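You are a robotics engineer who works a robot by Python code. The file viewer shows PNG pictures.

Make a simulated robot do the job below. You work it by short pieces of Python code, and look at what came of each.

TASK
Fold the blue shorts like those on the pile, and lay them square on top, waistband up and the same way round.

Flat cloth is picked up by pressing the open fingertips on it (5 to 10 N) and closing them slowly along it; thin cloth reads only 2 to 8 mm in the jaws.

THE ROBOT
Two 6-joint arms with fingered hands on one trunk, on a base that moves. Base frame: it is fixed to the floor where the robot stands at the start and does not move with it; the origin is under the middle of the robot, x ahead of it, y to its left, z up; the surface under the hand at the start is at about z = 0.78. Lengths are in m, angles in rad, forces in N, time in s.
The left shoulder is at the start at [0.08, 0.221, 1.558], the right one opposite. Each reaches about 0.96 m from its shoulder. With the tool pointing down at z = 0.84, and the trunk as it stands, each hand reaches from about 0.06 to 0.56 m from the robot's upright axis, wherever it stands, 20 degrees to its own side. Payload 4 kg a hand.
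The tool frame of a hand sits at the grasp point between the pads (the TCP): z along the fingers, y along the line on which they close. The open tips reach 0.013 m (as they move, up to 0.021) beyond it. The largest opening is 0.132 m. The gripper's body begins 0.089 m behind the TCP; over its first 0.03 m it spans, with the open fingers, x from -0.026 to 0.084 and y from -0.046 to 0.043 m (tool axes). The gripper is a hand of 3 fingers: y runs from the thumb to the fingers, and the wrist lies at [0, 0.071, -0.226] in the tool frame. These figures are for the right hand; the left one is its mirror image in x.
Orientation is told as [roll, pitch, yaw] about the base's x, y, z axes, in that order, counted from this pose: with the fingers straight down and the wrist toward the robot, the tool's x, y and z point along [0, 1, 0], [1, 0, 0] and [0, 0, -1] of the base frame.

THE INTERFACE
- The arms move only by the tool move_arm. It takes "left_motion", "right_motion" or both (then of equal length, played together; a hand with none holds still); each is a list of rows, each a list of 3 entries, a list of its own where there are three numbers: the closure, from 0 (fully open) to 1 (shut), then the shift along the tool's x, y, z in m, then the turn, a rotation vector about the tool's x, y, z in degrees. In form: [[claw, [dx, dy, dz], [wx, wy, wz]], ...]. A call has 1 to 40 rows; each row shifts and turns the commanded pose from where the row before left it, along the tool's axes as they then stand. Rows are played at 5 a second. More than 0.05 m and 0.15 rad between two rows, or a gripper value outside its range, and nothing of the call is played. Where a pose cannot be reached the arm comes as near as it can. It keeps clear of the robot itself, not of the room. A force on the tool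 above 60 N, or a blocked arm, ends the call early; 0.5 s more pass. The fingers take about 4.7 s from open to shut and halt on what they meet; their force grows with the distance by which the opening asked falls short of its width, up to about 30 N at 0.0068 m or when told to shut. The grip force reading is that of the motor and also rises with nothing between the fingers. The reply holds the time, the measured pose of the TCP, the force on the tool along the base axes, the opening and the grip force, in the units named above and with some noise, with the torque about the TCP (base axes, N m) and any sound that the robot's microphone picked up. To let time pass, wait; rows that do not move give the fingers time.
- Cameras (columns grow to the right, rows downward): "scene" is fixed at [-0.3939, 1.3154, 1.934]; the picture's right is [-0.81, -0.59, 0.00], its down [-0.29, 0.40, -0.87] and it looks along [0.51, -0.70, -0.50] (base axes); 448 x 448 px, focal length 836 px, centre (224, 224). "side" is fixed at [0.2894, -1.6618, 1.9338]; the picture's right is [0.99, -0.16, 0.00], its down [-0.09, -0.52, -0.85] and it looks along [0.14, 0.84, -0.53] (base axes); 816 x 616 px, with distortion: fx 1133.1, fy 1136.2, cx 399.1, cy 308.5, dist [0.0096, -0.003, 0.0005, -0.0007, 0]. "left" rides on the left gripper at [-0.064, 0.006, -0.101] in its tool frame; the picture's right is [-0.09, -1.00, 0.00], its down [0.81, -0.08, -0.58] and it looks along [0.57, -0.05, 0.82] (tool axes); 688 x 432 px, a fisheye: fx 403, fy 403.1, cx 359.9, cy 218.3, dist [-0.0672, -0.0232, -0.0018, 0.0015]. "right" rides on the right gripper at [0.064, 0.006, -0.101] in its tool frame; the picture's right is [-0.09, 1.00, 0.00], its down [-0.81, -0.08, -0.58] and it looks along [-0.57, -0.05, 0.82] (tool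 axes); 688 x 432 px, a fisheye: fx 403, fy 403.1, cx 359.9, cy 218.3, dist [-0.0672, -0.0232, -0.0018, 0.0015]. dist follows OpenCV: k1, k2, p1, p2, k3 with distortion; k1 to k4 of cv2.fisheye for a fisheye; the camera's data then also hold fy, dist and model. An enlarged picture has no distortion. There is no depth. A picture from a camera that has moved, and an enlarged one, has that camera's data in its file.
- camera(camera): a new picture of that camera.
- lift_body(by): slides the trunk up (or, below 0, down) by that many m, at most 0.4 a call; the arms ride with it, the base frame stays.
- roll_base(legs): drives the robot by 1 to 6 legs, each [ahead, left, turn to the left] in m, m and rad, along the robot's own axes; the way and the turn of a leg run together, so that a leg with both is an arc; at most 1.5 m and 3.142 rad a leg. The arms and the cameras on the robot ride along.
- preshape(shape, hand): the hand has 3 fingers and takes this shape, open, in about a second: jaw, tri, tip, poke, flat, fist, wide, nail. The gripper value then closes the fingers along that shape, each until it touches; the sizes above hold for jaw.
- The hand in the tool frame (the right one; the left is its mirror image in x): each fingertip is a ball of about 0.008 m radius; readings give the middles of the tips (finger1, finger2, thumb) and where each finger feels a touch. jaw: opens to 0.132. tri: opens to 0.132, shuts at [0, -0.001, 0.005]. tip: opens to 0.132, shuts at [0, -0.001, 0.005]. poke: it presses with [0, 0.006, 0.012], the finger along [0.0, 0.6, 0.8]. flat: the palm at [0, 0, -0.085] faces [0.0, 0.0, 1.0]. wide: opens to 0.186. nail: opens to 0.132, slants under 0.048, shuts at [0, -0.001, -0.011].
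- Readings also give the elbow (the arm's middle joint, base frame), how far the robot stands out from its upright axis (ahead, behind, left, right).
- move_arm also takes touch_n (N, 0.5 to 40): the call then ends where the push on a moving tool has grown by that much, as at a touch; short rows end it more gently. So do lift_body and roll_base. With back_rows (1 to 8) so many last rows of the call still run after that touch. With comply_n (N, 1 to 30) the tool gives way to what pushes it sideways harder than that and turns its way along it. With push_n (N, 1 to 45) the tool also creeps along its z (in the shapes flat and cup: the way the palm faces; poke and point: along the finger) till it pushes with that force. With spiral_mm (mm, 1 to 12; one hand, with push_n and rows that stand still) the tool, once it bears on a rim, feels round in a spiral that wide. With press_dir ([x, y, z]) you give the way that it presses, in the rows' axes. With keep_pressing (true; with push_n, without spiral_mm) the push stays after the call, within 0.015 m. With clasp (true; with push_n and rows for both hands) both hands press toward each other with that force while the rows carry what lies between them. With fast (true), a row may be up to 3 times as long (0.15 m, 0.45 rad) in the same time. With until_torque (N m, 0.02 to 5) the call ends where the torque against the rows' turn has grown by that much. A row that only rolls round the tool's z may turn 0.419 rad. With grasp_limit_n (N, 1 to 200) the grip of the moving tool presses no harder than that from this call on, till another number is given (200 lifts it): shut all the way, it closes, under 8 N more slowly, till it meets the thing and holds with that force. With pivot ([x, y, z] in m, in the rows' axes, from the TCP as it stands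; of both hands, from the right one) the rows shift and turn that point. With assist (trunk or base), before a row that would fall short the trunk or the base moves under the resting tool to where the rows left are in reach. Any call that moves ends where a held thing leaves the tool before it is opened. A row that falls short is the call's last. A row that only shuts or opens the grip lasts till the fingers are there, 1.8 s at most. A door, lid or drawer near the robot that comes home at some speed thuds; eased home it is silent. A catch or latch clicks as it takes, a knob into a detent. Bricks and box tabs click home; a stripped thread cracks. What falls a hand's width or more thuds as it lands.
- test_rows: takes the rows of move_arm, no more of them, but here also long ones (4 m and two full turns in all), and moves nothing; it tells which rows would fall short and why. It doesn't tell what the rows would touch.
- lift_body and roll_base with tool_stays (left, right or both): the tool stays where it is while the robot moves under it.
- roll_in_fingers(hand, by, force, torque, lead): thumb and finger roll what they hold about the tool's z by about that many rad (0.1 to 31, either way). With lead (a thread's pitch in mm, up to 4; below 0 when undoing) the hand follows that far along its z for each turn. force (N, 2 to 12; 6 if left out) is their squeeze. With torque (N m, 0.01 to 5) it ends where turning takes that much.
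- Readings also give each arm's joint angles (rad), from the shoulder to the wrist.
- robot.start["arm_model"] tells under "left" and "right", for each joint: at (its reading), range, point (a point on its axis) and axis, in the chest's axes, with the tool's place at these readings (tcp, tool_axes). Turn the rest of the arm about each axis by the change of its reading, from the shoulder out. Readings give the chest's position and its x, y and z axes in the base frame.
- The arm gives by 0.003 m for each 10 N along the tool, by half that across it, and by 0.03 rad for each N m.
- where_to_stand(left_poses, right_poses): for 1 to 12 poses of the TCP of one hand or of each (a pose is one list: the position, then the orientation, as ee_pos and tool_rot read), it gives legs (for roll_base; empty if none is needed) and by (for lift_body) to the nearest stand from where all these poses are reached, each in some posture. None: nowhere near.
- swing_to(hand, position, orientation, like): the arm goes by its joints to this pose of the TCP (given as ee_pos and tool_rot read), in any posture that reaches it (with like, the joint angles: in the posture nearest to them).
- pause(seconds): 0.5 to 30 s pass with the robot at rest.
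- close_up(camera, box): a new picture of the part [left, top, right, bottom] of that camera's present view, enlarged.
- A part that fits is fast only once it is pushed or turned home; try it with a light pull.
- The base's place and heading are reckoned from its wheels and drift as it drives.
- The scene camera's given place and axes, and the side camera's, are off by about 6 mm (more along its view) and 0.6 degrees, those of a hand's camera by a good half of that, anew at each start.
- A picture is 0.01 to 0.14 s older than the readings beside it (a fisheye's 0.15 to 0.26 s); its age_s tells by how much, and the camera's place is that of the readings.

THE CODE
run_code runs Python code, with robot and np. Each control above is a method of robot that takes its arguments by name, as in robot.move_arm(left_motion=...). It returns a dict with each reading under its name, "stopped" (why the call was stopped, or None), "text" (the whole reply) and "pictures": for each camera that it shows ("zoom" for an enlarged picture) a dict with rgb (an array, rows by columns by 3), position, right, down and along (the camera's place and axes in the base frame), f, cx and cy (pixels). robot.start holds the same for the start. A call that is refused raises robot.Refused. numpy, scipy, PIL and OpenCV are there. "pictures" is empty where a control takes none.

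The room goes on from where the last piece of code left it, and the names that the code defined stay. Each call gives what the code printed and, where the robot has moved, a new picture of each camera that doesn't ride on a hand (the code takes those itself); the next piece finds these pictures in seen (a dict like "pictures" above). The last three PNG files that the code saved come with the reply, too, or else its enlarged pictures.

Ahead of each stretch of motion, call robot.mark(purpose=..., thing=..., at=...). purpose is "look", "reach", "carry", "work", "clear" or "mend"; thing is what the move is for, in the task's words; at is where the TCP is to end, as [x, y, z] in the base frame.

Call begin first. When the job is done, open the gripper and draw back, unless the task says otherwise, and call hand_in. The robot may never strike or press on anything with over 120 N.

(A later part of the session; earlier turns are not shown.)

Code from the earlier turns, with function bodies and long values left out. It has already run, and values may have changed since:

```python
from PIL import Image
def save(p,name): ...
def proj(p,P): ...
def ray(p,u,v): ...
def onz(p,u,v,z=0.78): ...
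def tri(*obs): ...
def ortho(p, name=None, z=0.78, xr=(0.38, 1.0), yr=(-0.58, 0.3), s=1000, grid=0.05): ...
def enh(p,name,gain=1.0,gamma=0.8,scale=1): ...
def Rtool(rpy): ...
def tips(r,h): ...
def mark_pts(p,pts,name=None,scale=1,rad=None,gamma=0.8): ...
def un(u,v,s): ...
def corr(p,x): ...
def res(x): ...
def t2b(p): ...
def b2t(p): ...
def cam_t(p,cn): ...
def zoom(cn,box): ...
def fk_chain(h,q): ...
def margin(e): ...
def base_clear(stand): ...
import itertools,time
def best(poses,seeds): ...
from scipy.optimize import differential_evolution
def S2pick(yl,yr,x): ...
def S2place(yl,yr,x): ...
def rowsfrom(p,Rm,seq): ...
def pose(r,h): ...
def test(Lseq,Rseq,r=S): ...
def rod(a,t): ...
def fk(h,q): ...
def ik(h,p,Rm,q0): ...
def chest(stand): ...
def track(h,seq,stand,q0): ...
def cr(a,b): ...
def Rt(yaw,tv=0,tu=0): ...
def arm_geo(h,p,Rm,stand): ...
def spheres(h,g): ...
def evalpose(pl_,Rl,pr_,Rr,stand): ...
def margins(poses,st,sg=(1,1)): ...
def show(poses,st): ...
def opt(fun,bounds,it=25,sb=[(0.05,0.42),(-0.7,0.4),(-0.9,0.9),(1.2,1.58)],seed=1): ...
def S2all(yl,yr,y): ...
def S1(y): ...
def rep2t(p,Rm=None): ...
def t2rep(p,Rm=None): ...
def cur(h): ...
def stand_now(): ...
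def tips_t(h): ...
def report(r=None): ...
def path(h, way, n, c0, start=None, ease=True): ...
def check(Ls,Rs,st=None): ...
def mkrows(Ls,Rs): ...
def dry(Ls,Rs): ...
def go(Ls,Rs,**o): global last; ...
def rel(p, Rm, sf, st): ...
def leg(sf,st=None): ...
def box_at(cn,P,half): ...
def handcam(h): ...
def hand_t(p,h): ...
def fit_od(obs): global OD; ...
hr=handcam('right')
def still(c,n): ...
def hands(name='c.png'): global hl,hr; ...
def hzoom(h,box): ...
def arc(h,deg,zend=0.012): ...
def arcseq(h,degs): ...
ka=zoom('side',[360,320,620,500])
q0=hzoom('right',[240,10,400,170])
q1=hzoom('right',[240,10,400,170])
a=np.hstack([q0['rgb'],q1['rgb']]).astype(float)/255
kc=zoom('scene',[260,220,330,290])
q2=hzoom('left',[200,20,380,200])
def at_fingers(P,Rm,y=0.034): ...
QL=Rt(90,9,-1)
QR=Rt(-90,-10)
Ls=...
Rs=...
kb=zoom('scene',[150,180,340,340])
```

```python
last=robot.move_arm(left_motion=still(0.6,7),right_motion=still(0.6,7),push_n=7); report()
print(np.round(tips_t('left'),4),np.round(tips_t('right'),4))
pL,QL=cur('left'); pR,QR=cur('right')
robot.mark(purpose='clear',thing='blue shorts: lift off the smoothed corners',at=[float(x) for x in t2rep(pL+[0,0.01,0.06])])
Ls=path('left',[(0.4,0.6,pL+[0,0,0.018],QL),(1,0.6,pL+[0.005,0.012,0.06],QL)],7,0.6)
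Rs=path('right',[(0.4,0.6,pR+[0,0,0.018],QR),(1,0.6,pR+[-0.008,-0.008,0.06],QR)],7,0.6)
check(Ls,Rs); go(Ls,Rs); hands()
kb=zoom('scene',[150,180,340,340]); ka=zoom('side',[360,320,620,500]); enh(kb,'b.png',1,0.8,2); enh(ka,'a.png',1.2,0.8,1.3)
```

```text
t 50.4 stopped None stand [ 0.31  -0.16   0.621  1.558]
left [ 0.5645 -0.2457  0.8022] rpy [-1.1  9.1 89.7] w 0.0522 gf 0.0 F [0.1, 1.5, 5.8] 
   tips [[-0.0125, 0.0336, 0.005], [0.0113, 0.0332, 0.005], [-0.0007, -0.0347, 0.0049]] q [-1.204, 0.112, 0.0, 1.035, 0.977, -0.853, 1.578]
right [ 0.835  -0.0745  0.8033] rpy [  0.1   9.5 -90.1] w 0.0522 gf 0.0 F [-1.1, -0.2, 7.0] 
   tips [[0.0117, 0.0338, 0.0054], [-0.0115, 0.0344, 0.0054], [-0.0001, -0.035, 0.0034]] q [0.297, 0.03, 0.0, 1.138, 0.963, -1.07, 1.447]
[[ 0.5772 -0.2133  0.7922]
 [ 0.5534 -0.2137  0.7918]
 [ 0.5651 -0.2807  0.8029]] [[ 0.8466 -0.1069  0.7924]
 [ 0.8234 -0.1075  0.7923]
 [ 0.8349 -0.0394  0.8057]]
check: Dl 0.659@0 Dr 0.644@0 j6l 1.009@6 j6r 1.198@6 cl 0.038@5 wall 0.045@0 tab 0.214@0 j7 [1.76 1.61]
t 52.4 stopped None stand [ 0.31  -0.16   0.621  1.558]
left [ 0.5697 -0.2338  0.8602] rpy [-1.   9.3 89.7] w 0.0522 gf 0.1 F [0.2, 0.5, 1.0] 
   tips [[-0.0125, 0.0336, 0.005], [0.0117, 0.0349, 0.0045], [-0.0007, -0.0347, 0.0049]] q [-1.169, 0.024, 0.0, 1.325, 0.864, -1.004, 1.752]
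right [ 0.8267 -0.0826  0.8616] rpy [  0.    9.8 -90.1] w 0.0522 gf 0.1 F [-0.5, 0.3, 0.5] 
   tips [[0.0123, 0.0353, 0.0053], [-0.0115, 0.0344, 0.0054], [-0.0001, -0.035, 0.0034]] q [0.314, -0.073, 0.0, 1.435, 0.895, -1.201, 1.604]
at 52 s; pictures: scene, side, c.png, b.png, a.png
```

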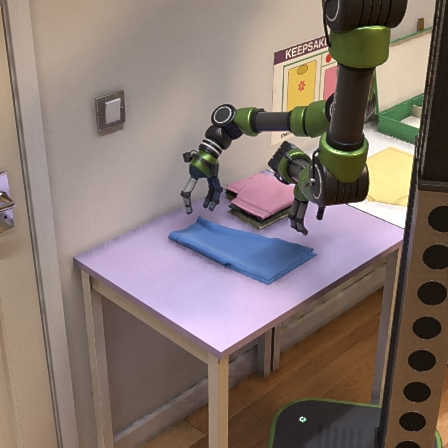

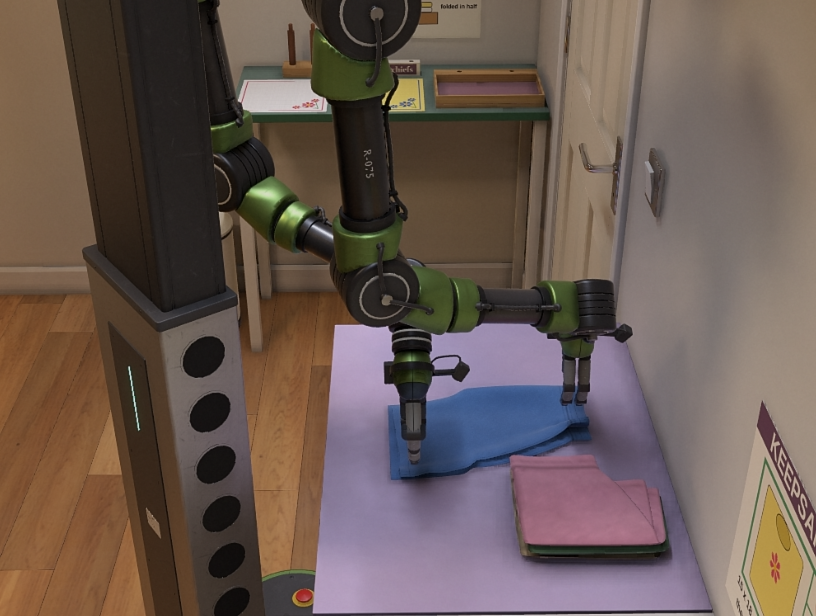

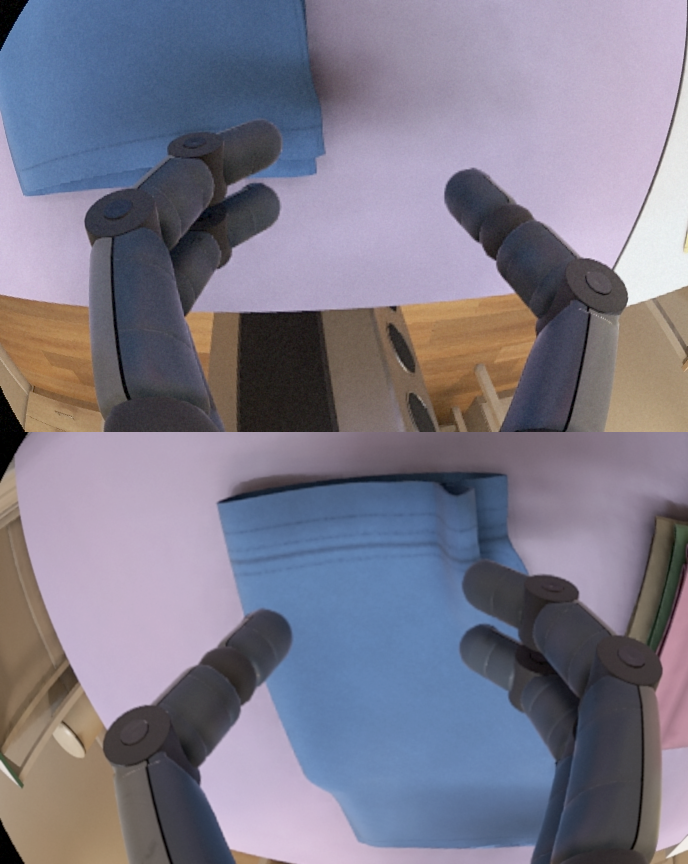

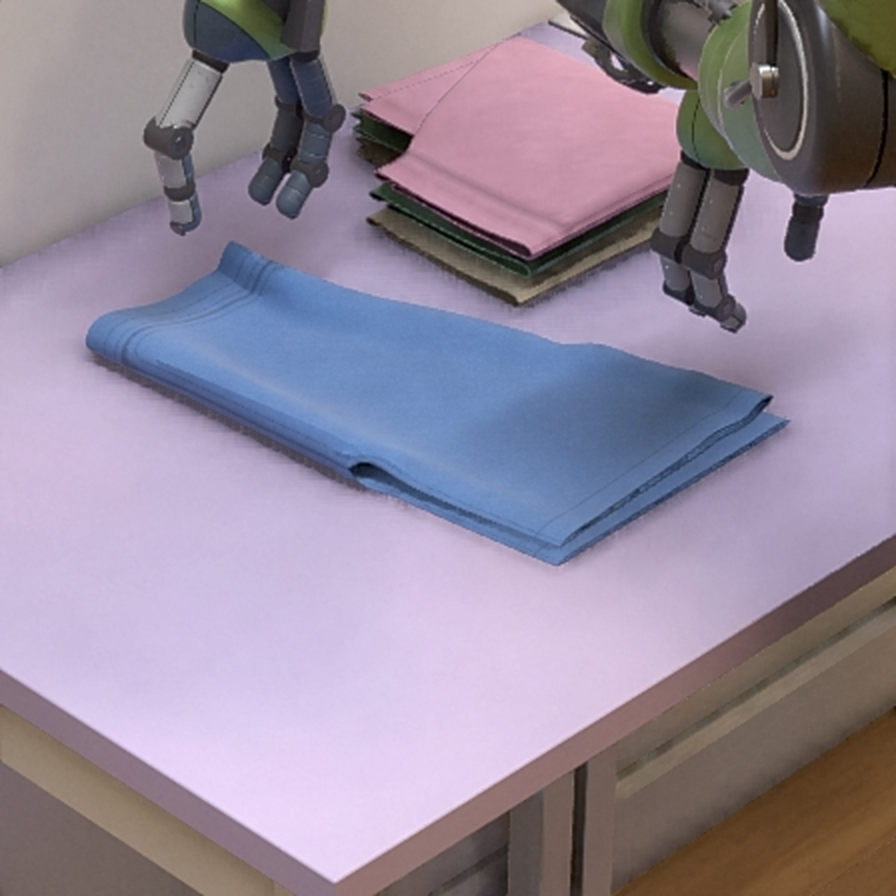

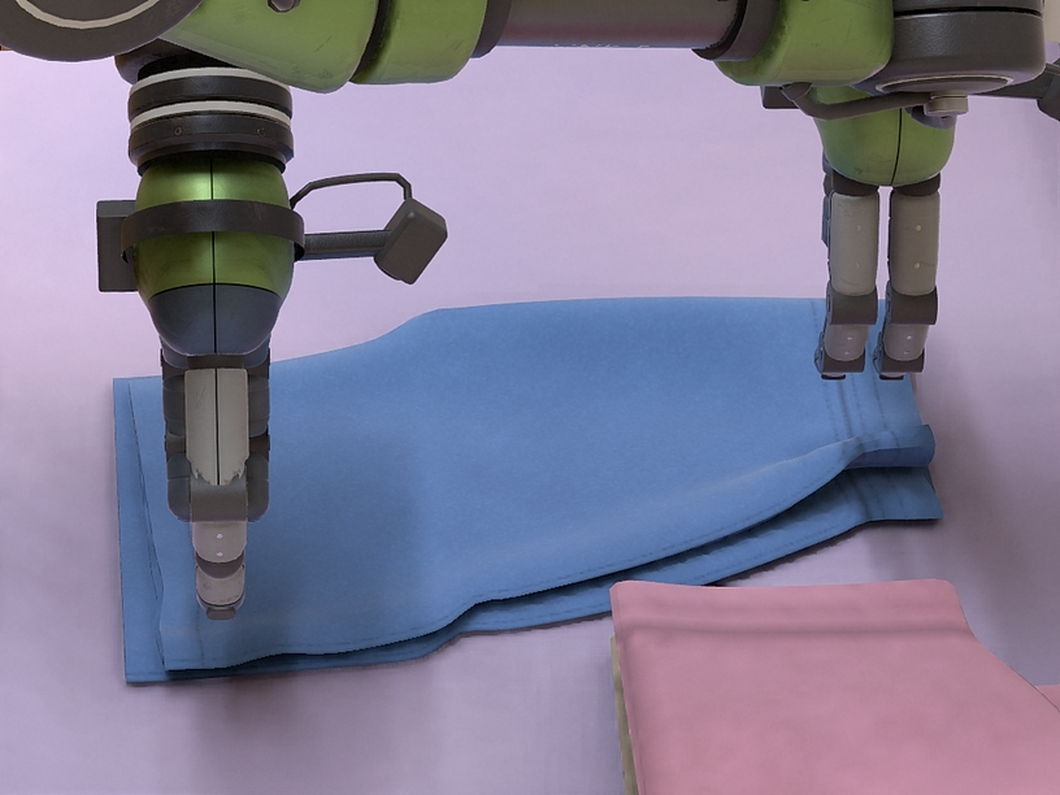

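```python
_H={h:np.array([[0,0.04,-0.185],[0,0.016,-0.125],[0,-0.016,-0.122],[0,0.01,-0.15],[0.066*s,0.006,-0.104],[0.075*s,0.006,-0.119],[0.048*s,0.004,-0.118],[-0.036*s,0,-0.108],[-0.036*s,0,-0.128],[0.012,0.045,-0.04],[-0.012,0.045,-0.04],[0,-0.045,-0.04],[0,0,0]]) for h,s in(('right',1),('left',-1))}
_HR=np.array([.06]*4+[.055,.05]+[.04]*4+[.056]+[.04,.033,.033,.035,.016,.016,.012,.014,.014,.014,.014,.014,.022])
def spheres(h,g):
    p,Rm,W,E,f,sh=g['p'],g['R'],g['W'],g['E'],g['f'],g['sh']; J5=W-0.2326*f
    A=[sh+(E-sh)*t for t in(0.4,0.6,0.8,1)]+[(E+J5)/2,J5]+[J5+(W-J5)*t for t in(0.2,0.4,0.6,0.8)]+[W]
    return np.vstack([A,p+_H[h]@Rm.T]),_HR
HS=0.07
def duo(c,z,a,dyl,dyr,ll,lr,tl,tr):
    # a: turn of the fold line (deg); ll,lr: lean along the line toward the left hand's end; tl,tr: tilt about the line toward the waist side
    Q=rod([0,0,1],np.radians(a)); d=Q@np.array([0,HS,0]); c=np.array([c[0],c[1],z])
    return (c+d,Q@Rt(dyl,ll,tl),c-d,Q@Rt(180+dyr,lr,tr))
def S2all(y):
    dyl,dyr,ll,lr,ll2,lr2,tl,tr,tl1,tr1,cu,cv=y
    return [duo((0.661,-0.104),0.795,2.5,dyl,dyr,ll,lr,0,0),
      duo((0.661+0.3*(cu-0.661),-0.104+0.3*(cv+0.104)),0.89,22,dyl,dyr,ll+0.2*(ll2-ll),lr+0.2*(lr2-lr),tl1*0.4,tr1*0.4),
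      duo((cu,cv),0.97,58,dyl,dyr,(ll+ll2)/2,(lr+lr2)/2,tl1,tr1),
      duo((0.818,-0.20),0.96,90,dyl,dyr,ll2,lr2,(tl+tl1)/2,(tr+tr1)/2),
      duo((0.818,-0.31),0.90,90,dyl,dyr,ll2,lr2,tl*0.8,tr*0.8),
      duo((0.818,-0.395),0.84,90,dyl,dyr,ll2,lr2,tl,tr)]
b2=[(0,10),(0,10),(-3,6),(-6,3),(-5,20),(-5,15),(-30,0),(-35,0),(-25,15),(-25,15),(0.66,0.8),(-0.2,-0.05)]
t0=time.time()
for sd in(1,2):
    m,x=opt(S2all,b2,90,sb=[(0.15,0.45),(-0.3,0.1),(-0.7,0.4),(1.3,1.58)],seed=sd); print(m,x); show(S2all(x[4:]),x[:4])
print(time.time()-t0)
```

```text
-0.012 [  0.26  -0.03  -0.33   1.44   8.07   9.88   5.58  -5.6   14.02  14.12
  -2.49  -0.49  -8.17 -10.14   0.7   -0.13]
Dl 0.550 Dr 0.539 j6l 2.06 j6r 0.85 j7l -0.72 j7r 3.07 j5l -0.52 j5r 0.15 j1l -0.12 j1r 0.49 j2l -0.07 j2r -0.12 cl 0.030 wall 0.190 tab 0.193
Dl 0.450 Dr 0.492 j6l 2.03 j6r 1.13 j7l -1.20 j7r 2.66 j5l -0.68 j5r 0.35 j1l -0.15 j1r 0.44 j2l -0.18 j2r -0.04 cl 0.026 wall 0.223 tab 0.223
Dl 0.373 Dr 0.506 j6l 1.71 j6r 1.49 j7l -1.97 j7r 2.07 j5l -0.50 j5r 0.73 j1l -0.39 j1r 0.35 j2l -0.19 j2r 0.18 cl 0.021 wall 0.149 tab 0.224
Dl 0.485 Dr 0.639 j6l 1.35 j6r 1.65 j7l -2.46 j7r 1.38 j5l -0.18 j5r 0.78 j1l -0.50 j1r 0.29 j2l 0.12 j2r 0.58 cl 0.013 wall 0.024 tab 0.233
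Dl 0.583 Dr 0.673 j6l 1.04 j6r 1.62 j7l -2.56 j7r 1.13 j5l -0.14 j5r 0.69 j1l -0.64 j1r 0.13 j2l 0.29 j2r 0.62 cl 0.003 wall 0.024 tab 0.245
Dl 0.678 Dr 0.722 j6l 0.73 j6r 1.36 j7l -2.63 j7r 0.74 j5l -0.09 j5r 0.70 j1l -0.73 j1r -0.00 j2l 0.54 j2r 0.91 cl 0.011 wall 0.024 tab 0.245
base 0.003
-0.013 [ 0.28 -0.03 -0.38  1.45  4.48  9.75  3.68 -5.99 10.95 14.88 -3.61 -0.17
 -7.4   8.72  0.8  -0.14]
Dl 0.543 Dr 0.542 j6l 2.05 j6r 0.82 j7l -0.70 j7r 3.06 j5l -0.48 j5r 0.16 j1l -0.11 j1r 0.54 j2l -0.13 j2r -0.14 cl 0.024 wall 0.189 tab 0.200
Dl 0.463 Dr 0.531 j6l 2.07 j6r 1.23 j7l -1.15 j7r 2.70 j5l -0.65 j5r 0.31 j1l -0.10 j1r 0.49 j2l -0.16 j2r 0.09 cl 0.016 wall 0.185 tab 0.232
Dl 0.435 Dr 0.618 j6l 1.82 j6r 1.54 j7l -1.83 j7r 2.10 j5l -0.58 j5r 0.44 j1l -0.20 j1r 0.49 j2l -0.01 j2r 0.54 cl 0.010 wall 0.028 tab 0.235
Dl 0.476 Dr 0.628 j6l 1.40 j6r 1.64 j7l -2.44 j7r 1.42 j5l -0.23 j5r 0.61 j1l -0.46 j1r 0.40 j2l 0.08 j2r 0.54 cl -0.003 wall 0.026 tab 0.239
Dl 0.577 Dr 0.668 j6l 1.10 j6r 1.61 j7l -2.53 j7r 1.12 j5l -0.19 j5r 0.69 j1l -0.60 j1r 0.18 j2l 0.26 j2r 0.58 cl 0.000 wall 0.026 tab 0.250
Dl 0.673 Dr 0.718 j6l 0.80 j6r 1.41 j7l -2.58 j7r 0.78 j5l -0.15 j5r 0.69 j1l -0.69 j1r 0.04 j2l 0.50 j2r 0.81 cl -0.000 wall 0.026 tab 0.250
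base -0.0
30.185548305511475
at 52 s; pictures: none, as the robot has not moved
```

```python
def PLACE(y):
    dyl,dyr,ll2,lr2,tl,tr=y
    return [duo((0.818,-0.17),0.96,90,dyl,dyr,ll2,lr2,tl*0.3,tr*0.3),duo((0.818,-0.31),0.90,90,dyl,dyr,ll2,lr2,tl*0.7,tr*0.7),duo((0.818,-0.40),0.84,90,dyl,dyr,ll2,lr2,tl,tr)]
def PICK(y):
    dyl,dyr,ll,lr,a=y
    return [duo((0.661,-0.104),0.795,2.5,dyl,dyr,ll,lr,0,0),duo((0.661,-0.104),0.88,a*0.5,dyl,dyr,ll,lr,0,0),duo((0.661,-0.104),1.0,a,dyl,dyr,ll,lr,0,0)]
t0=time.time()
for sb in([(0.15,0.45),(-0.3,0.1),(-0.5,0.5),(1.2,1.58)],[(0.0,0.3),(-0.8,-0.3),(-0.3,0.9),(1.15,1.58)]):
    m,x=opt(PLACE,[(0,10),(0,10),(5,20),(5,15),(-45,-30),(-55,-40)],60,sb=sb); print('place',m,x); show(PLACE(x[4:]),x[:4])
m,x=opt(PICK,[(0,10),(0,10),(0,6),(-6,3),(0,70)],60,sb=[(0.0,0.45),(-0.3,0.4),(-0.9,0.3),(1.3,1.58)]); print('pick',m,x); show(PICK(x[4:]),x[:4])
# one hand
def ONE(h,y0,tilt):
    return [((0.661,-0.10,0.795),Rt(y0+2.5)),((0.661,-0.10,0.89),Rt(y0+25)),((0.73,-0.10,0.99),Rt(y0+62)),((0.818,-0.15,0.96),Rt(y0+90,tilt*0.3)),((0.818,-0.31,0.90),Rt(y0+90,tilt*0.7)),((0.818,-0.40,0.84),Rt(y0+90,tilt))]
def marg1(h,seq,st):
    m=1; prev=None
    for p,Q in seq:
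        g=arm_geo(h,np.array(p),Q,st); j7=g['j7']
        if prev is not None: j7=prev+(j7-prev+np.pi)%(2*np.pi)-np.pi
        prev=j7; A,r=spheres(h,g)
        m=min(m,0.712-g['D'],(2-g['j6'])*.2,(g['j6']-.15)*.2,(3-abs(j7))*.2,(2.86-abs(g['j5']))*.2,(1.7-abs(g['j1']))*.2,(g['j2']+.8)*.2,0.972-(A[:,0]+r).max(),(A[:10,2]-r[:10]).min()-0.81)
    return min(m,base_clear(st)-0.015)
for h in('left','right'):
    for y0 in(0,180):
        sq=ONE(h,y0,-50)
        r=differential_evolution(lambda x:-marg1(h,sq,x),[(0.1,0.45),(-0.6,0.3),(-0.9,0.9),(1.2,1.58)],maxiter=40,popsize=8,seed=1,polish=False)
        print(h,y0,round(-r.fun,3),np.round(r.x,2),'here',round(marg1(h,sq,stand_now()),3))
print(time.time()-t0)
```

```text
place 0.025 [  0.15  -0.2    0.15   1.23   8.12   1.55  19.56  14.67 -31.04 -54.84]
Dl 0.498 Dr 0.586 j6l 1.85 j6r 1.62 j7l -2.12 j7r 2.00 j5l -0.39 j5r 0.89 j1l -0.49 j1r 0.04 j2l 0.60 j2r 0.74 cl 0.026 wall 0.025 tab 0.103
Dl 0.596 Dr 0.613 j6l 1.63 j6r 1.62 j7l -2.18 j7r 1.70 j5l -0.06 j5r 1.39 j1l -0.80 j1r -0.31 j2l 0.71 j2r 0.60 cl 0.039 wall 0.025 tab 0.103
Dl 0.691 Dr 0.689 j6l 1.35 j6r 1.75 j7l -2.29 j7r 1.36 j5l 0.12 j5r 1.65 j1l -0.95 j1r -0.51 j2l 0.93 j2r 0.69 cl 0.023 wall 0.025 tab 0.091
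base 0.048
place 0.026 [  0.06  -0.39   0.37   1.18   8.88   9.88  19.89  15.   -30.24 -49.9 ]
Dl 0.607 Dr 0.684 j6l 1.82 j6r 1.43 j7l -1.81 j7r 1.85 j5l -0.58 j5r 0.79 j1l -0.34 j1r 0.04 j2l 0.92 j2r 1.12 cl 0.029 wall 0.026 tab 0.144
Dl 0.631 Dr 0.646 j6l 1.65 j6r 1.48 j7l -1.87 j7r 1.67 j5l -0.24 j5r 1.24 j1l -0.64 j1r -0.25 j2l 0.89 j2r 0.81 cl 0.036 wall 0.026 tab 0.111
Dl 0.683 Dr 0.677 j6l 1.42 j6r 1.55 j7l -1.94 j7r 1.37 j5l -0.03 j5r 1.55 j1l -0.82 j1r -0.44 j2l 0.97 j2r 0.75 cl 0.041 wall 0.026 tab 0.076
base 0.05
pick 0.028 [ 9.00e-02  2.00e-02 -3.80e-01  1.46e+00  9.65e+00  8.95e+00  5.91e+00
 -4.52e+00  6.65e+01]
Dl 0.680 Dr 0.677 j6l 1.88 j6r 0.67 j7l -0.57 j7r 2.82 j5l -0.47 j5r 0.29 j1l 0.00 j1r 0.40 j2l 0.43 j2r 0.42 cl 0.030 wall 0.190 tab 0.209
Dl 0.575 Dr 0.676 j6l 1.87 j6r 1.06 j7l -1.26 j7r 2.24 j5l -0.71 j5r 0.59 j1l -0.02 j1r 0.36 j2l 0.18 j2r 0.57 cl 0.030 wall 0.206 tab 0.244
Dl 0.462 Dr 0.683 j6l 1.72 j6r 1.53 j7l -2.02 j7r 1.89 j5l -0.66 j5r 0.70 j1l -0.13 j1r 0.39 j2l 0.11 j2r 0.80 cl 0.030 wall 0.151 tab 0.251
base 0.047
left 0 0.005 [ 0.45 -0.13 -0.46  1.43] here -0.262
left 180 -0.061 [ 0.1  -0.25 -0.61  1.2 ] here -0.378
right 0 -0.023 [ 0.1  -0.48  0.8   1.39] here -0.086
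right 180 -0.062 [0.13 0.05 0.44 1.2 ] here -0.545
13.769166946411133
at 52 s; pictures: none, as the robot has not moved
```

```python
def moveduo(d,sa,sb_):
    # pose set riding from stand sa to stand sb_
    Q=rod([0,0,1],sb_[2]-sa[2]); f=lambda p:Q@(np.array(p)-[sa[0],sa[1],0])+[sb_[0],sb_[1],0]
    return (f(d[0]),Q@d[1],f(d[2]),Q@d[3])
def plan2(x,dz):
    s1=(x[0],x[1],x[2],x[6]); s2=(x[3],x[4],x[5],x[6]-dz)
    dyl,dyr,ll,lr,ll2,lr2,tl,tr,a,cu,cv=x[7:]
    top=duo((cu,cv),1.02,a,dyl,dyr,(ll+ll2)/2,(lr+lr2)/2,0,-8)
    A=[duo((0.661,-0.104),0.795,2.5,dyl,dyr,ll,lr,0,0),duo((0.661+0.3*(cu-.661),-0.104+0.3*(cv+.104)),0.89,a*0.45,dyl,dyr,ll+.2*(ll2-ll),lr+.2*(lr2-lr),0,-3),top]
    t2=moveduo(top,s1,s2); t2=(t2[0]-[0,0,min(dz,0.04)],t2[1],t2[2]-[0,0,min(dz,0.04)],t2[3])
    B=[t2,duo((0.818,-0.19),0.95,90,dyl,dyr,ll2,lr2,tl*0.35,tr*0.35),duo((0.818,-0.31),0.89,90,dyl,dyr,ll2,lr2,tl*0.7,tr*0.7),duo((0.818,-0.40),0.84,90,dyl,dyr,ll2,lr2,tl,tr)]
    return s1,A,s2,B
def cost2(x,dz):
    s1,A,s2,B=plan2(x,dz); c=(B[0][0]+B[0][2])/2
    return -min(margins(A,s1),margins(B,s2),(c[1]+0.19)*0.3+0.03)
bb=[(0.0,0.3),(-0.05,0.35),(-0.8,0),(0.05,0.45),(-0.45,-0.05),(-0.3,0.5),(1.2,1.56),(0,10),(0,10),(0,7),(-6,3),(5,20),(5,15),(-45,-25),(-55,-38),(40,90),(0.58,0.8),(-0.2,0.1)]
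t0=time.time()
for dz in(0,):
    r=differential_evolution(cost2,bb,args=(dz,),maxiter=150,popsize=5,seed=1,polish=False); print(dz,round(-r.fun,3),np.round(r.x,2))
    s1,A,s2,B=plan2(r.x,dz); show(A,s1); show(B,s2); print(np.round((B[0][0]+B[0][2])/2,3))
print(time.time()-t0)
```

```text
0 0.02 [ 1.000e-01  1.900e-01 -3.100e-01  2.400e-01 -1.800e-01  1.000e-01
  1.350e+00  8.720e+00  3.770e+00  6.440e+00 -3.670e+00  1.370e+01
  1.452e+01 -2.566e+01 -5.193e+01  7.281e+01  6.300e-01  3.000e-02]
Dl 0.692 Dr 0.604 j6l 1.88 j6r 1.10 j7l -0.88 j7r 2.70 j5l -0.61 j5r 0.34 j1l -0.35 j1r 0.01 j2l 0.70 j2r 0.35 cl 0.027 wall 0.190 tab 0.156
Dl 0.562 Dr 0.579 j6l 1.89 j6r 1.43 j7l -1.60 j7r 2.33 j5l -0.77 j5r 0.55 j1l -0.34 j1r 0.07 j2l 0.39 j2r 0.44 cl 0.025 wall 0.231 tab 0.175
Dl 0.395 Dr 0.557 j6l 1.88 j6r 1.81 j7l -2.38 j7r 2.08 j5l -0.55 j5r 0.82 j1l -0.38 j1r 0.24 j2l 0.27 j2r 0.61 cl 0.026 wall 0.202 tab 0.156
base 0.043
Dl 0.395 Dr 0.557 j6l 1.88 j6r 1.81 j7l -2.38 j7r 2.08 j5l -0.55 j5r 0.82 j1l -0.38 j1r 0.24 j2l 0.27 j2r 0.61 cl 0.026 wall 0.033 tab 0.156
Dl 0.472 Dr 0.542 j6l 1.68 j6r 1.58 j7l -2.23 j7r 1.82 j5l -0.33 j5r 0.95 j1l -0.59 j1r 0.03 j2l 0.29 j2r 0.39 cl 0.021 wall 0.025 tab 0.158
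Dl 0.578 Dr 0.600 j6l 1.47 j6r 1.66 j7l -2.35 j7r 1.47 j5l -0.09 j5r 1.35 j1l -0.85 j1r -0.32 j2l 0.45 j2r 0.34 cl 0.029 wall 0.025 tab 0.157
Dl 0.680 Dr 0.692 j6l 1.23 j6r 1.85 j7l -2.47 j7r 1.11 j5l 0.06 j5r 1.54 j1l -0.99 j1r -0.53 j2l 0.72 j2r 0.53 cl 0.020 wall 0.025 tab 0.112
base 0.035
[ 0.789 -0.109  1.02 ]
26.25835680961609
at 52 s; pictures: none, as the robot has not moved
```

```python
def arcpts(sa,sb_,n=12):
    lg=leg(sb_,sa); out=[]
    for t in np.linspace(0,1,n):
        a=lg[2]*t; k=t if abs(a)<1e-6 else t*np.sin(a/2)/(a/2)
        d=rod([0,0,1],sa[2]+a/2)@np.array([lg[0],lg[1],0])*k
        out.append((sa[0]+d[0],sa[1]+d[1],sa[2]+a,sa[3]+(sb_[3]-sa[3])*t))
    return out
HS=0.0675
s_now=stand_now()
for SA in((0.10,0.19,-0.31,1.35),(0.09,0.17,-0.33,1.36)):
  print(SA,round(base_clear(SA),3))
  for mid in(None,(0.13,-0.08,0.35),(0.10,-0.02,0.2)):
    SAh=(*SA[:3],1.558)
    pts=arcpts(s_now,SAh) if mid is None else arcpts(s_now,(*mid,1.558))+arcpts((*mid,1.558),SAh)
    hov=((0.62,0.01,0.91),Rt(60),(0.69,-0.17,0.91),Rt(-125))
    es=[evalpose(*hov,s) for s in pts+[SA]]
    print('  ',mid,'base',round(min(base_clear(s) for s in pts),3),{k:(round(min(e[k] for e in es),2),round(max(e[k] for e in es),2)) for k in('Dl','Dr','j6l','j6r','j7l','j7r','j2r','j1r','cl')})
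SA=(0.09,0.18,-0.32,1.355); SB=(0.24,-0.175,0.08,1.355)
for mid in(None,(0.11,-0.08,-0.08),(0.13,-0.1,-0.05)):
    pts=arcpts(SA,SB) if mid is None else arcpts(SA,(*mid,1.355))+arcpts((*mid,1.355),SB)
    print(mid,round(min(base_clear(s) for s in pts),3))
for dyl,dyr,ll,lr in((9,6,6,-3),(9,9,6,0),(10,10,7,2),(10,10,5,0)):
    show([duo((0.661,-0.102),0.795,2.5,dyl,dyr,ll,lr,0,0),duo((0.661,-0.102),0.84,2.5,dyl,dyr,ll,lr,0,0)],SA)
```

```text
(0.1, 0.19, -0.31, 1.35) 0.042
   None base 0.034 {'Dl': (np.float64(0.56), np.float64(0.66)), 'Dr': (np.float64(0.45), np.float64(0.71)), 'j6l': (np.float64(1.38), np.float64(1.87)), 'j6r': (np.float64(0.86), np.float64(1.66)), 'j7l': (np.float64(-1.95), np.float64(-1.12)), 'j7r': (np.float64(1.56), np.float64(2.4)), 'j2r': (np.float64(-0.58), np.float64(0.66)), 'j1r': (np.float64(-0.24), np.float64(-0.02)), 'cl': (np.float64(0.09), np.float64(0.09))}
   (0.13, -0.08, 0.35) base 0.042 {'Dl': (np.float64(0.56), np.float64(0.68)), 'Dr': (np.float64(0.45), np.float64(0.71)), 'j6l': (np.float64(1.38), np.float64(1.87)), 'j6r': (np.float64(0.86), np.float64(1.66)), 'j7l': (np.float64(-1.95), np.float64(-1.12)), 'j7r': (np.float64(1.56), np.float64(2.4)), 'j2r': (np.float64(-0.58), np.float64(0.66)), 'j1r': (np.float64(-0.27), np.float64(-0.02)), 'cl': (np.float64(0.09), np.float64(0.09))}
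   (0.1, -0.02, 0.2) base 0.042 {'Dl': (np.float64(0.56), np.float64(0.69)), 'Dr': (np.float64(0.45), np.float64(0.71)), 'j6l': (np.float64(1.38), np.float64(1.87)), 'j6r': (np.float64(0.86), np.float64(1.66)), 'j7l': (np.float64(-1.95), np.float64(-1.12)), 'j7r': (np.float64(1.56), np.float64(2.4)), 'j2r': (np.float64(-0.58), np.float64(0.66)), 'j1r': (np.float64(-0.26), np.float64(-0.02)), 'cl': (np.float64(0.09), np.float64(0.09))}
(0.09, 0.17, -0.33, 1.36) 0.042
   None base 0.037 {'Dl': (np.float64(0.55), np.float64(0.66)), 'Dr': (np.float64(0.45), np.float64(0.72)), 'j6l': (np.float64(1.42), np.float64(1.87)), 'j6r': (np.float64(0.86), np.float64(1.6)), 'j7l': (np.float64(-1.91), np.float64(-1.12)), 'j7r': (np.float64(1.54), np.float64(2.4)), 'j2r': (np.float64(-0.58), np.float64(0.73)), 'j1r': (np.float64(-0.22), np.float64(0.04)), 'cl': (np.float64(0.09), np.float64(0.09))}
   (0.13, -0.08, 0.35) base 0.042 {'Dl': (np.float64(0.55), np.float64(0.68)), 'Dr': (np.float64(0.45), np.float64(0.72)), 'j6l': (np.float64(1.42), np.float64(1.87)), 'j6r': (np.float64(0.86), np.float64(1.6)), 'j7l': (np.float64(-1.91), np.float64(-1.12)), 'j7r': (np.float64(1.54), np.float64(2.4)), 'j2r': (np.float64(-0.58), np.float64(0.73)), 'j1r': (np.float64(-0.27), np.float64(0.04)), 'cl': (np.float64(0.09), np.float64(0.09))}
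   (0.1, -0.02, 0.2) base 0.042 {'Dl': (np.float64(0.55), np.float64(0.69)), 'Dr': (np.float64(0.45), np.float64(0.72)), 'j6l': (np.float64(1.42), np.float64(1.87)), 'j6r': (np.float64(0.86), np.float64(1.6)), 'j7l': (np.float64(-1.91), np.float64(-1.12)), 'j7r': (np.float64(1.54), np.float64(2.4)), 'j2r': (np.float64(-0.58), np.float64(0.73)), 'j1r': (np.float64(-0.26), np.float64(0.04)), 'cl': (np.float64(0.09), np.float64(0.09))}
None 0.01
(0.11, -0.08, -0.08) 0.034
(0.13, -0.1, -0.05) 0.034
Dl 0.697 Dr 0.616 j6l 1.86 j6r 1.07 j7l -0.85 j7r 2.67 j5l -0.59 j5r 0.35 j1l -0.31 j1r 0.05 j2l 0.71 j2r 0.37 cl 0.021 wall 0.190 tab 0.164
Dl 0.676 Dr 0.592 j6l 1.99 j6r 1.19 j7l -0.95 j7r 2.72 j5l -0.63 j5r 0.33 j1l -0.31 j1r 0.05 j2l 0.68 j2r 0.38 cl 0.021 wall 0.190 tab 0.180
base 0.047
Dl 0.697 Dr 0.614 j6l 1.86 j6r 1.07 j7l -0.85 j7r 2.62 j5l -0.59 j5r 0.33 j1l -0.31 j1r 0.07 j2l 0.71 j2r 0.36 cl 0.016 wall 0.190 tab 0.164
Dl 0.676 Dr 0.590 j6l 1.99 j6r 1.19 j7l -0.95 j7r 2.67 j5l -0.63 j5r 0.31 j1l -0.31 j1r 0.07 j2l 0.68 j2r 0.37 cl 0.016 wall 0.190 tab 0.180
base 0.047
Dl 0.694 Dr 0.612 j6l 1.86 j6r 1.06 j7l -0.86 j7r 2.61 j5l -0.61 j5r 0.30 j1l -0.31 j1r 0.08 j2l 0.70 j2r 0.36 cl 0.015 wall 0.190 tab 0.163
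Dl 0.673 Dr 0.589 j6l 1.98 j6r 1.19 j7l -0.96 j7r 2.65 j5l -0.65 j5r 0.28 j1l -0.31 j1r 0.08 j2l 0.67 j2r 0.37 cl 0.015 wall 0.190 tab 0.179
base 0.047
Dl 0.698 Dr 0.614 j6l 1.85 j6r 1.07 j7l -0.87 j7r 2.60 j5l -0.59 j5r 0.34 j1l -0.32 j1r 0.07 j2l 0.72 j2r 0.37 cl 0.015 wall 0.190 tab 0.164
Dl 0.677 Dr 0.591 j6l 1.98 j6r 1.19 j7l -0.97 j7r 2.65 j5l -0.62 j5r 0.32 j1l -0.32 j1r 0.07 j2l 0.69 j2r 0.38 cl 0.015 wall 0.190 tab 0.180
base 0.047
at 52 s; pictures: none, as the robot has not moved
```

```python
SA=(0.095,0.18,-0.32,1.355)
Ls=path('left',[(0.5,0.53,(0.585,-0.09,0.885),Rt(78,5)),(1,0.48,(0.625,0.005,0.905),Rt(58,4))],14,0.6)
Rs=path('right',[(0.5,0.53,(0.765,-0.125,0.885),Rt(-108,-6)),(1,0.48,(0.678,-0.16,0.905),Rt(-135,-2))],14,0.6)
check(Ls,Rs)
hov=(Ls[-1][1],Ls[-1][2],Rs[-1][1],Rs[-1][2])
pts=arcpts(stand_now(),(*SA[:3],1.558),20); es=[evalpose(*hov,s) for s in pts+[SA]]
print('base',round(min(base_clear(s) for s in pts),3),{k:(round(float(min(e[k] for e in es)),2),round(float(max(e[k] for e in es)),3)) for k in('Dl','Dr','j6l','j6r','j7r','j2r','cl')})
tx=robot.test_rows(**mkrows(Ls,Rs))['text']; print(tx[:160]); assert tx.startswith('every row') and max(e['Dr'] for e in es)<0.708
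robot.mark(purpose='reach',thing='blue shorts: both ends of the crotch line',at=[float(x) for x in t2rep((0.658,-0.034,0.80))])
go(Ls,Rs)
lg=leg(SA); print(lg)
last=robot.roll_base(legs=[lg],tool_stays='both'); report(); print(last['text'][:600])
```

```text
check: Dl 0.609@0 Dr 0.587@0 j6l 1.878@13 j6r 1.188@0 cl 0.047@7 wall 0.059@0 tab 0.264@0 j7 [1.73 2.76]
base 0.035 {'Dl': (0.56, 0.668), 'Dr': (0.45, 0.699), 'j6l': (1.38, 1.878), 'j6r': (0.7, 1.557), 'j7r': (1.76, 2.763), 'j2r': (-0.61, 0.566), 'cl': (0.08, 0.083)}
every row is in reach
left fingertips at the last pose, as now bent (base frame): [[0.654, -0.086, 0.9], [0.637, -0.069, 0.899], [0.599, -0.129, 0.904]]
right f
t 55.7 stopped None stand [ 0.31  -0.16   0.621  1.558]
left [0.6234 0.0046 0.9058] rpy [-2.1  3.4 58.2] w 0.0679 gf 0.0 F [-0.5, 0.8, 0.7] 
   tips [[-0.0123, 0.0416, 0.0051], [0.0122, 0.0424, 0.0053], [-0.0004, -0.0423, 0.004]] q [-0.588, 0.098, 0.0, 1.405, 0.667, -1.883, 1.056]
right [ 0.6782 -0.1601  0.9054] rpy [  -1.4    1.3 -134.9] w 0.0675 gf 0.0 F [-0.1, 0.0, -0.4] 
   tips [[0.0126, 0.0419, 0.006], [-0.0116, 0.0418, 0.0048], [0.0001, -0.0436, 0.005]] q [0.079, -0.613, 0.0, 2.002, 0.279, -0.705, 2.756]
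[-0.16759533425944387, 0.38239758900537146, -0.9413135527582797]
t 64.8 stopped None stand [ 0.092  0.179 -0.297  1.558]
left [0.6258 0.0136 0.9051] rpy [-2.1  3.5 59.6] w 0.0679 gf 0.0 F [0.1, 0.6, 0.3] 
   tips [[-0.0123, 0.0416, 0.0051], [0.0122, 0.0424, 0.0053], [-0.0004, -0.0423, 0.004]] q [-0.276, 0.379, 0.0, 1.023, 0.771, -1.388, 1.457]
right [ 0.6844 -0.1501  0.904 ] rpy [  -1.6    1.4 -133.5] w 0.0675 gf 0.0 F [-0.7, 0.4, 0.1] 
   tips [[0.0126, 0.0419, 0.006], [-0.0116, 0.0418, 0.0048], [0.0001, -0.0436, 0.005]] q [-0.017, 0.56, 0.0, 0.733, 0.749, -1.068, 1.759]
t: 64.8
left_ee_pos: [0.6257, -0.0944, 0.9058]
left_tool_rot: [-0.037, 0.061, 0.866]
left_ft_force: [0.1, 0.6, 0.3]
left_wrist_torque: [-0.09, -0.01, 0.0]
left_width: 0.0679
left_grip_force: 0.0
left_shape: jaw
left_fingertips: [[-0.0123, 0.0416, 0.0051], [0.0122, 0.0424, 0.0053], [-0.0004, -0.0423, 0.004]]
left_joint angles: [-0.276, 0.379, 0.0, 1.023, 0.771, -1.388, 1.457]
left_elbow: [0.429, 0.202, 1.224]
right_ee_pos: [0.655, -0.2658, 0.9047]
right_tool_rot: [-0.028, 0.024, -2.505]
right_ft_force: [-0.7, 0.4, 0.1]
right_wrist_torque: [-0.08, -0.11, -0.03]
right_width: 0.0675
right_grip_for
at 65 s; pictures: scene, side
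```

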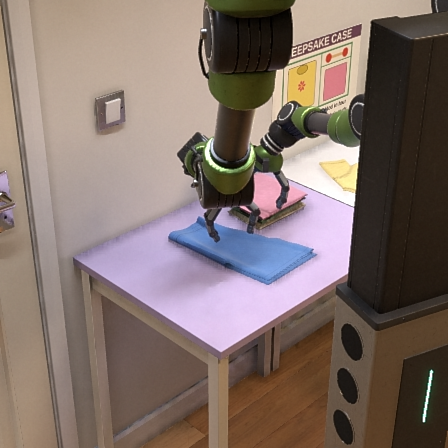

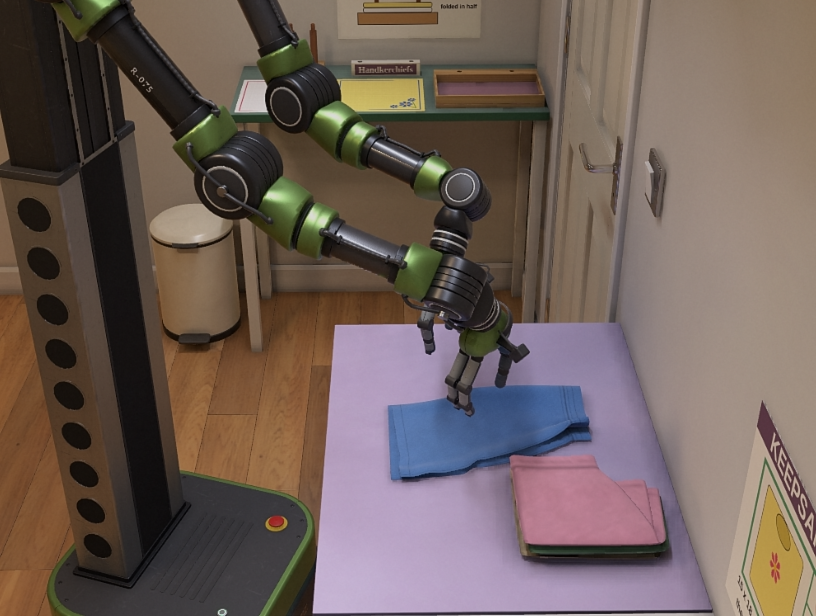

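```python
last=robot.lift_body(by=-0.20,tool_stays='both'); report()
TT=np.vstack([tips_t('left'),tips_t('right')]); print(np.round(TT,4))
k1=zoom('side',[380,290,620,490]); k2=zoom('scene',[180,160,320,300])
mark_pts(k1,TT,'a.png',1.5,0.008); mark_pts(k2,TT,'b.png',2,0.008)
print(np.round((proj(k1,TT)+.5)*1.5-.5),np.round((proj(k2,TT)+.5)*2-.5))
hands()
```

```text
t 68.3 stopped None stand [ 0.092  0.179 -0.297  1.359]
left [0.6258 0.0139 0.9059] rpy [-2.1  3.4 59.5] w 0.0679 gf 0.0 F [0.9, 0.0, 0.2] 
   tips [[-0.0123, 0.0416, 0.0051], [0.0122, 0.0424, 0.0053], [-0.0004, -0.0423, 0.004]] q [-0.276, 0.386, 0.0, 1.602, 0.784, -1.813, 1.866]
right [ 0.6843 -0.1502  0.9051] rpy [  -1.6    1.4 -133.6] w 0.0675 gf 0.0 F [0.3, 0.3, 0.5] 
   tips [[0.0126, 0.0419, 0.006], [-0.0116, 0.0418, 0.0048], [0.0001, -0.0436, 0.005]] q [-0.017, 0.508, 0.0, 1.414, 0.639, -1.557, 2.173]
[[ 0.6575  0.0431  0.8988]
 [ 0.6367  0.0561  0.8977]
 [ 0.6047 -0.023   0.9044]
 [ 0.6645 -0.189   0.8978]
 [ 0.6471 -0.1723  0.8996]
 [ 0.7144 -0.1186  0.9012]]
[[439. 153.]
 [381. 137.]
 [302. 239.]
 [497. 527.]
 [442. 494.]
 [629. 396.]] [[188. 484.]
 [201. 519.]
 [411. 459.]
 [590. 273.]
 [594. 298.]
 [381. 282.]]
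at 68 s; pictures: scene, side, a.png, b.png, c.png
```

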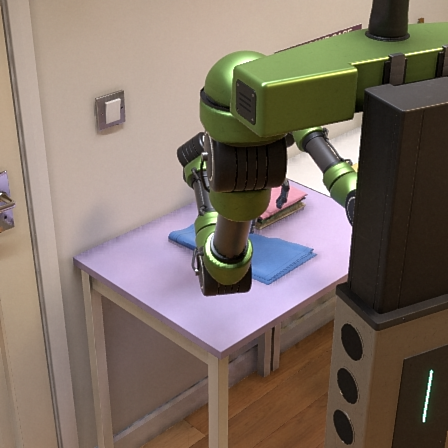

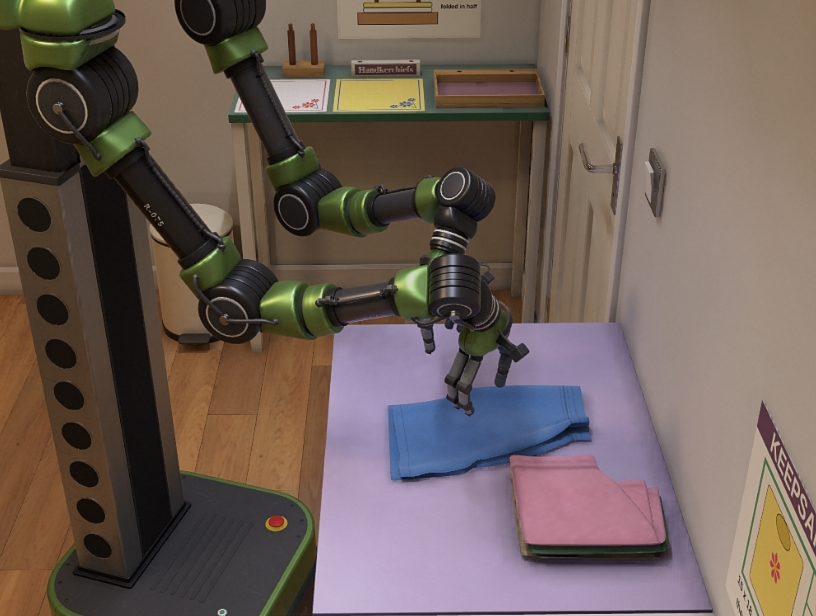

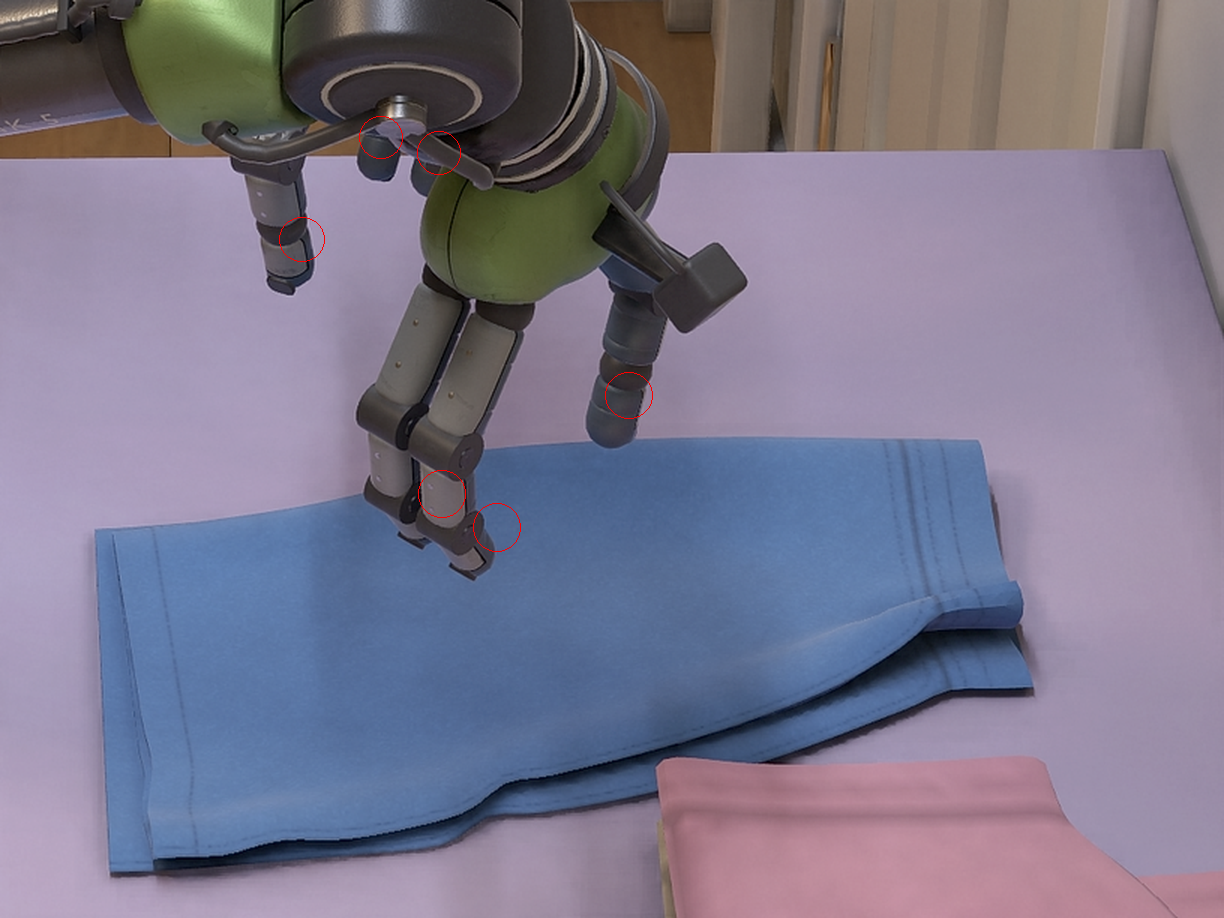

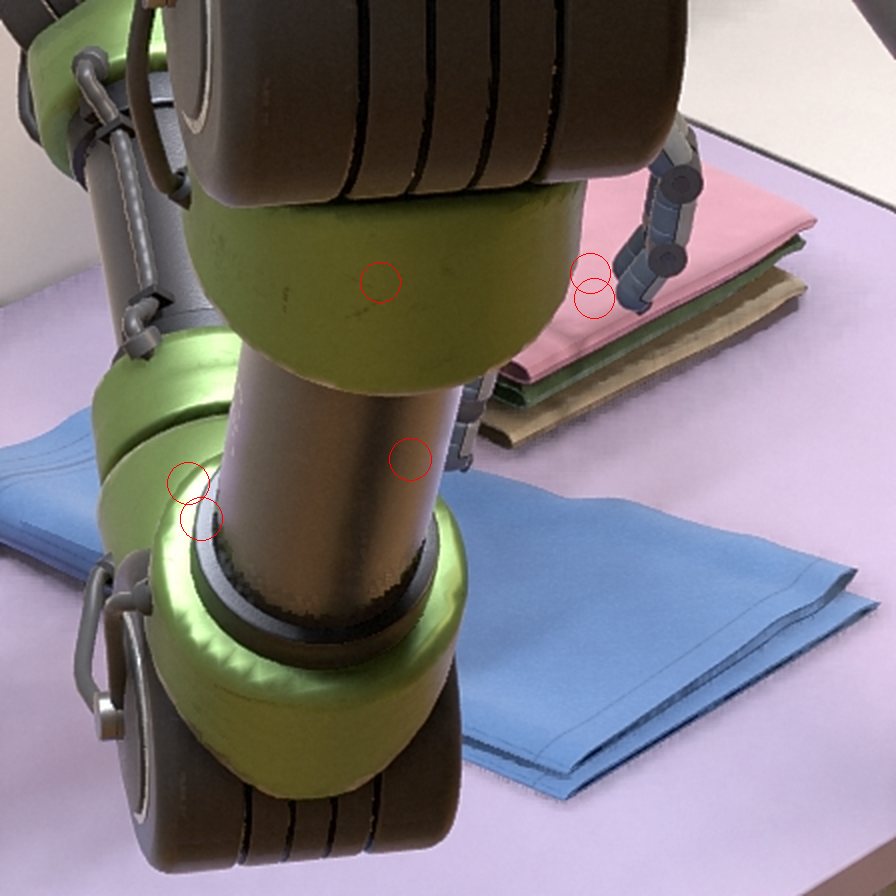

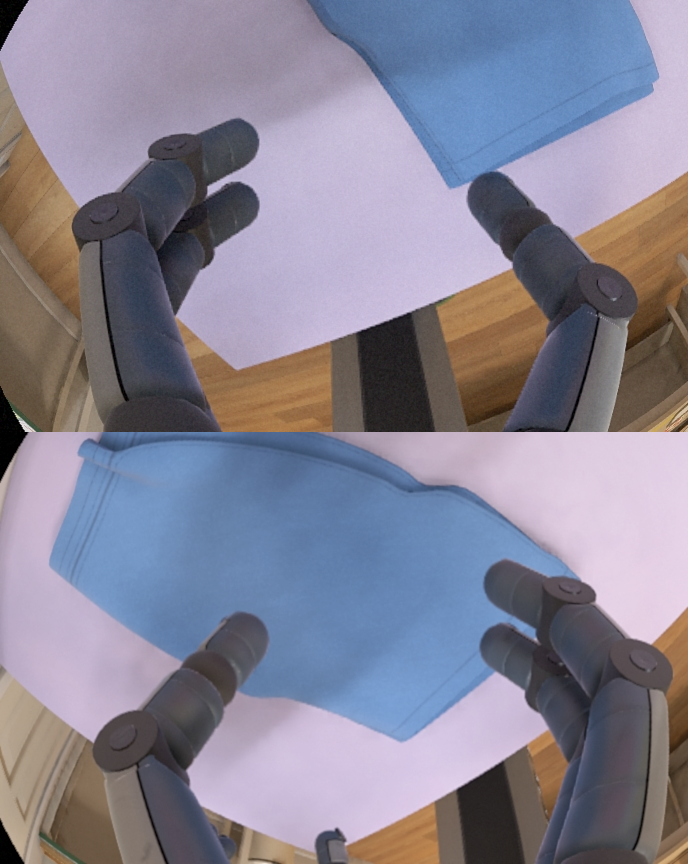

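```python
fit_od([(k1,2,un(289,267,1.5)),(k1,1,un(376,161,1.5)),(k1,3,un(472,553,1.5)),(k1,5,un(611,423,1.5)),(k2,4,un(636,293,2)),(k2,3,un(633,267,2))])
report(); hl=handcam('left'); hr=handcam('right')
print('table corner',onz(hl,237,369,0.778),'inner hem',onz(hl,450,188,0.784),onz(hr,402,741-432,0.784),'outer hem',onz(hl,653,91,0.785))
ortho(hr,'o1.png',z=0.79,xr=(0.5,0.9),yr=(-0.28,0.06),s=2200,grid=0.02)
ortho(hl,'o2.png',z=0.788,xr=(0.5,0.9),yr=(-0.28,0.06),s=2200,grid=0.02)
```

```text
OD [-0.0121 -0.0088 -0.0008 -0.008 ] [ 0.  -1.7 -0.8 -0.4  0.5  1.2  0.3  0.7  0.1 -0.2 -0.   0.3 -0.4 -1.3]
t 68.3 stopped None stand [ 0.092  0.175 -0.319  1.359]
left [ 0.6214 -0.0013  0.9058] rpy [-2.1  3.4 58.2] w 0.0679 gf 0.0 F [0.9, 0.0, 0.2] 
   tips [[-0.0123, 0.0416, 0.0051], [0.0122, 0.0424, 0.0053], [-0.0004, -0.0423, 0.004]] q [-0.276, 0.386, 0.0, 1.602, 0.784, -1.813, 1.866]
right [ 0.6764 -0.1667  0.905 ] rpy [  -1.6    1.4 -134.9] w 0.0675 gf 0.0 F [0.3, 0.3, 0.5] 
   tips [[0.0126, 0.0419, 0.006], [-0.0116, 0.0418, 0.0048], [0.0001, -0.0436, 0.005]] q [-0.017, 0.508, 0.0, 1.414, 0.639, -1.557, 2.173]
table corner [0.43143479 0.22600843 0.778     ] inner hem [ 0.53102843 -0.03019039  0.784     ] [ 0.53322731 -0.03873263  0.784     ] outer hem [ 0.53454725 -0.21952309  0.785     ]
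at 68 s; pictures: o1.png, o2.png
```

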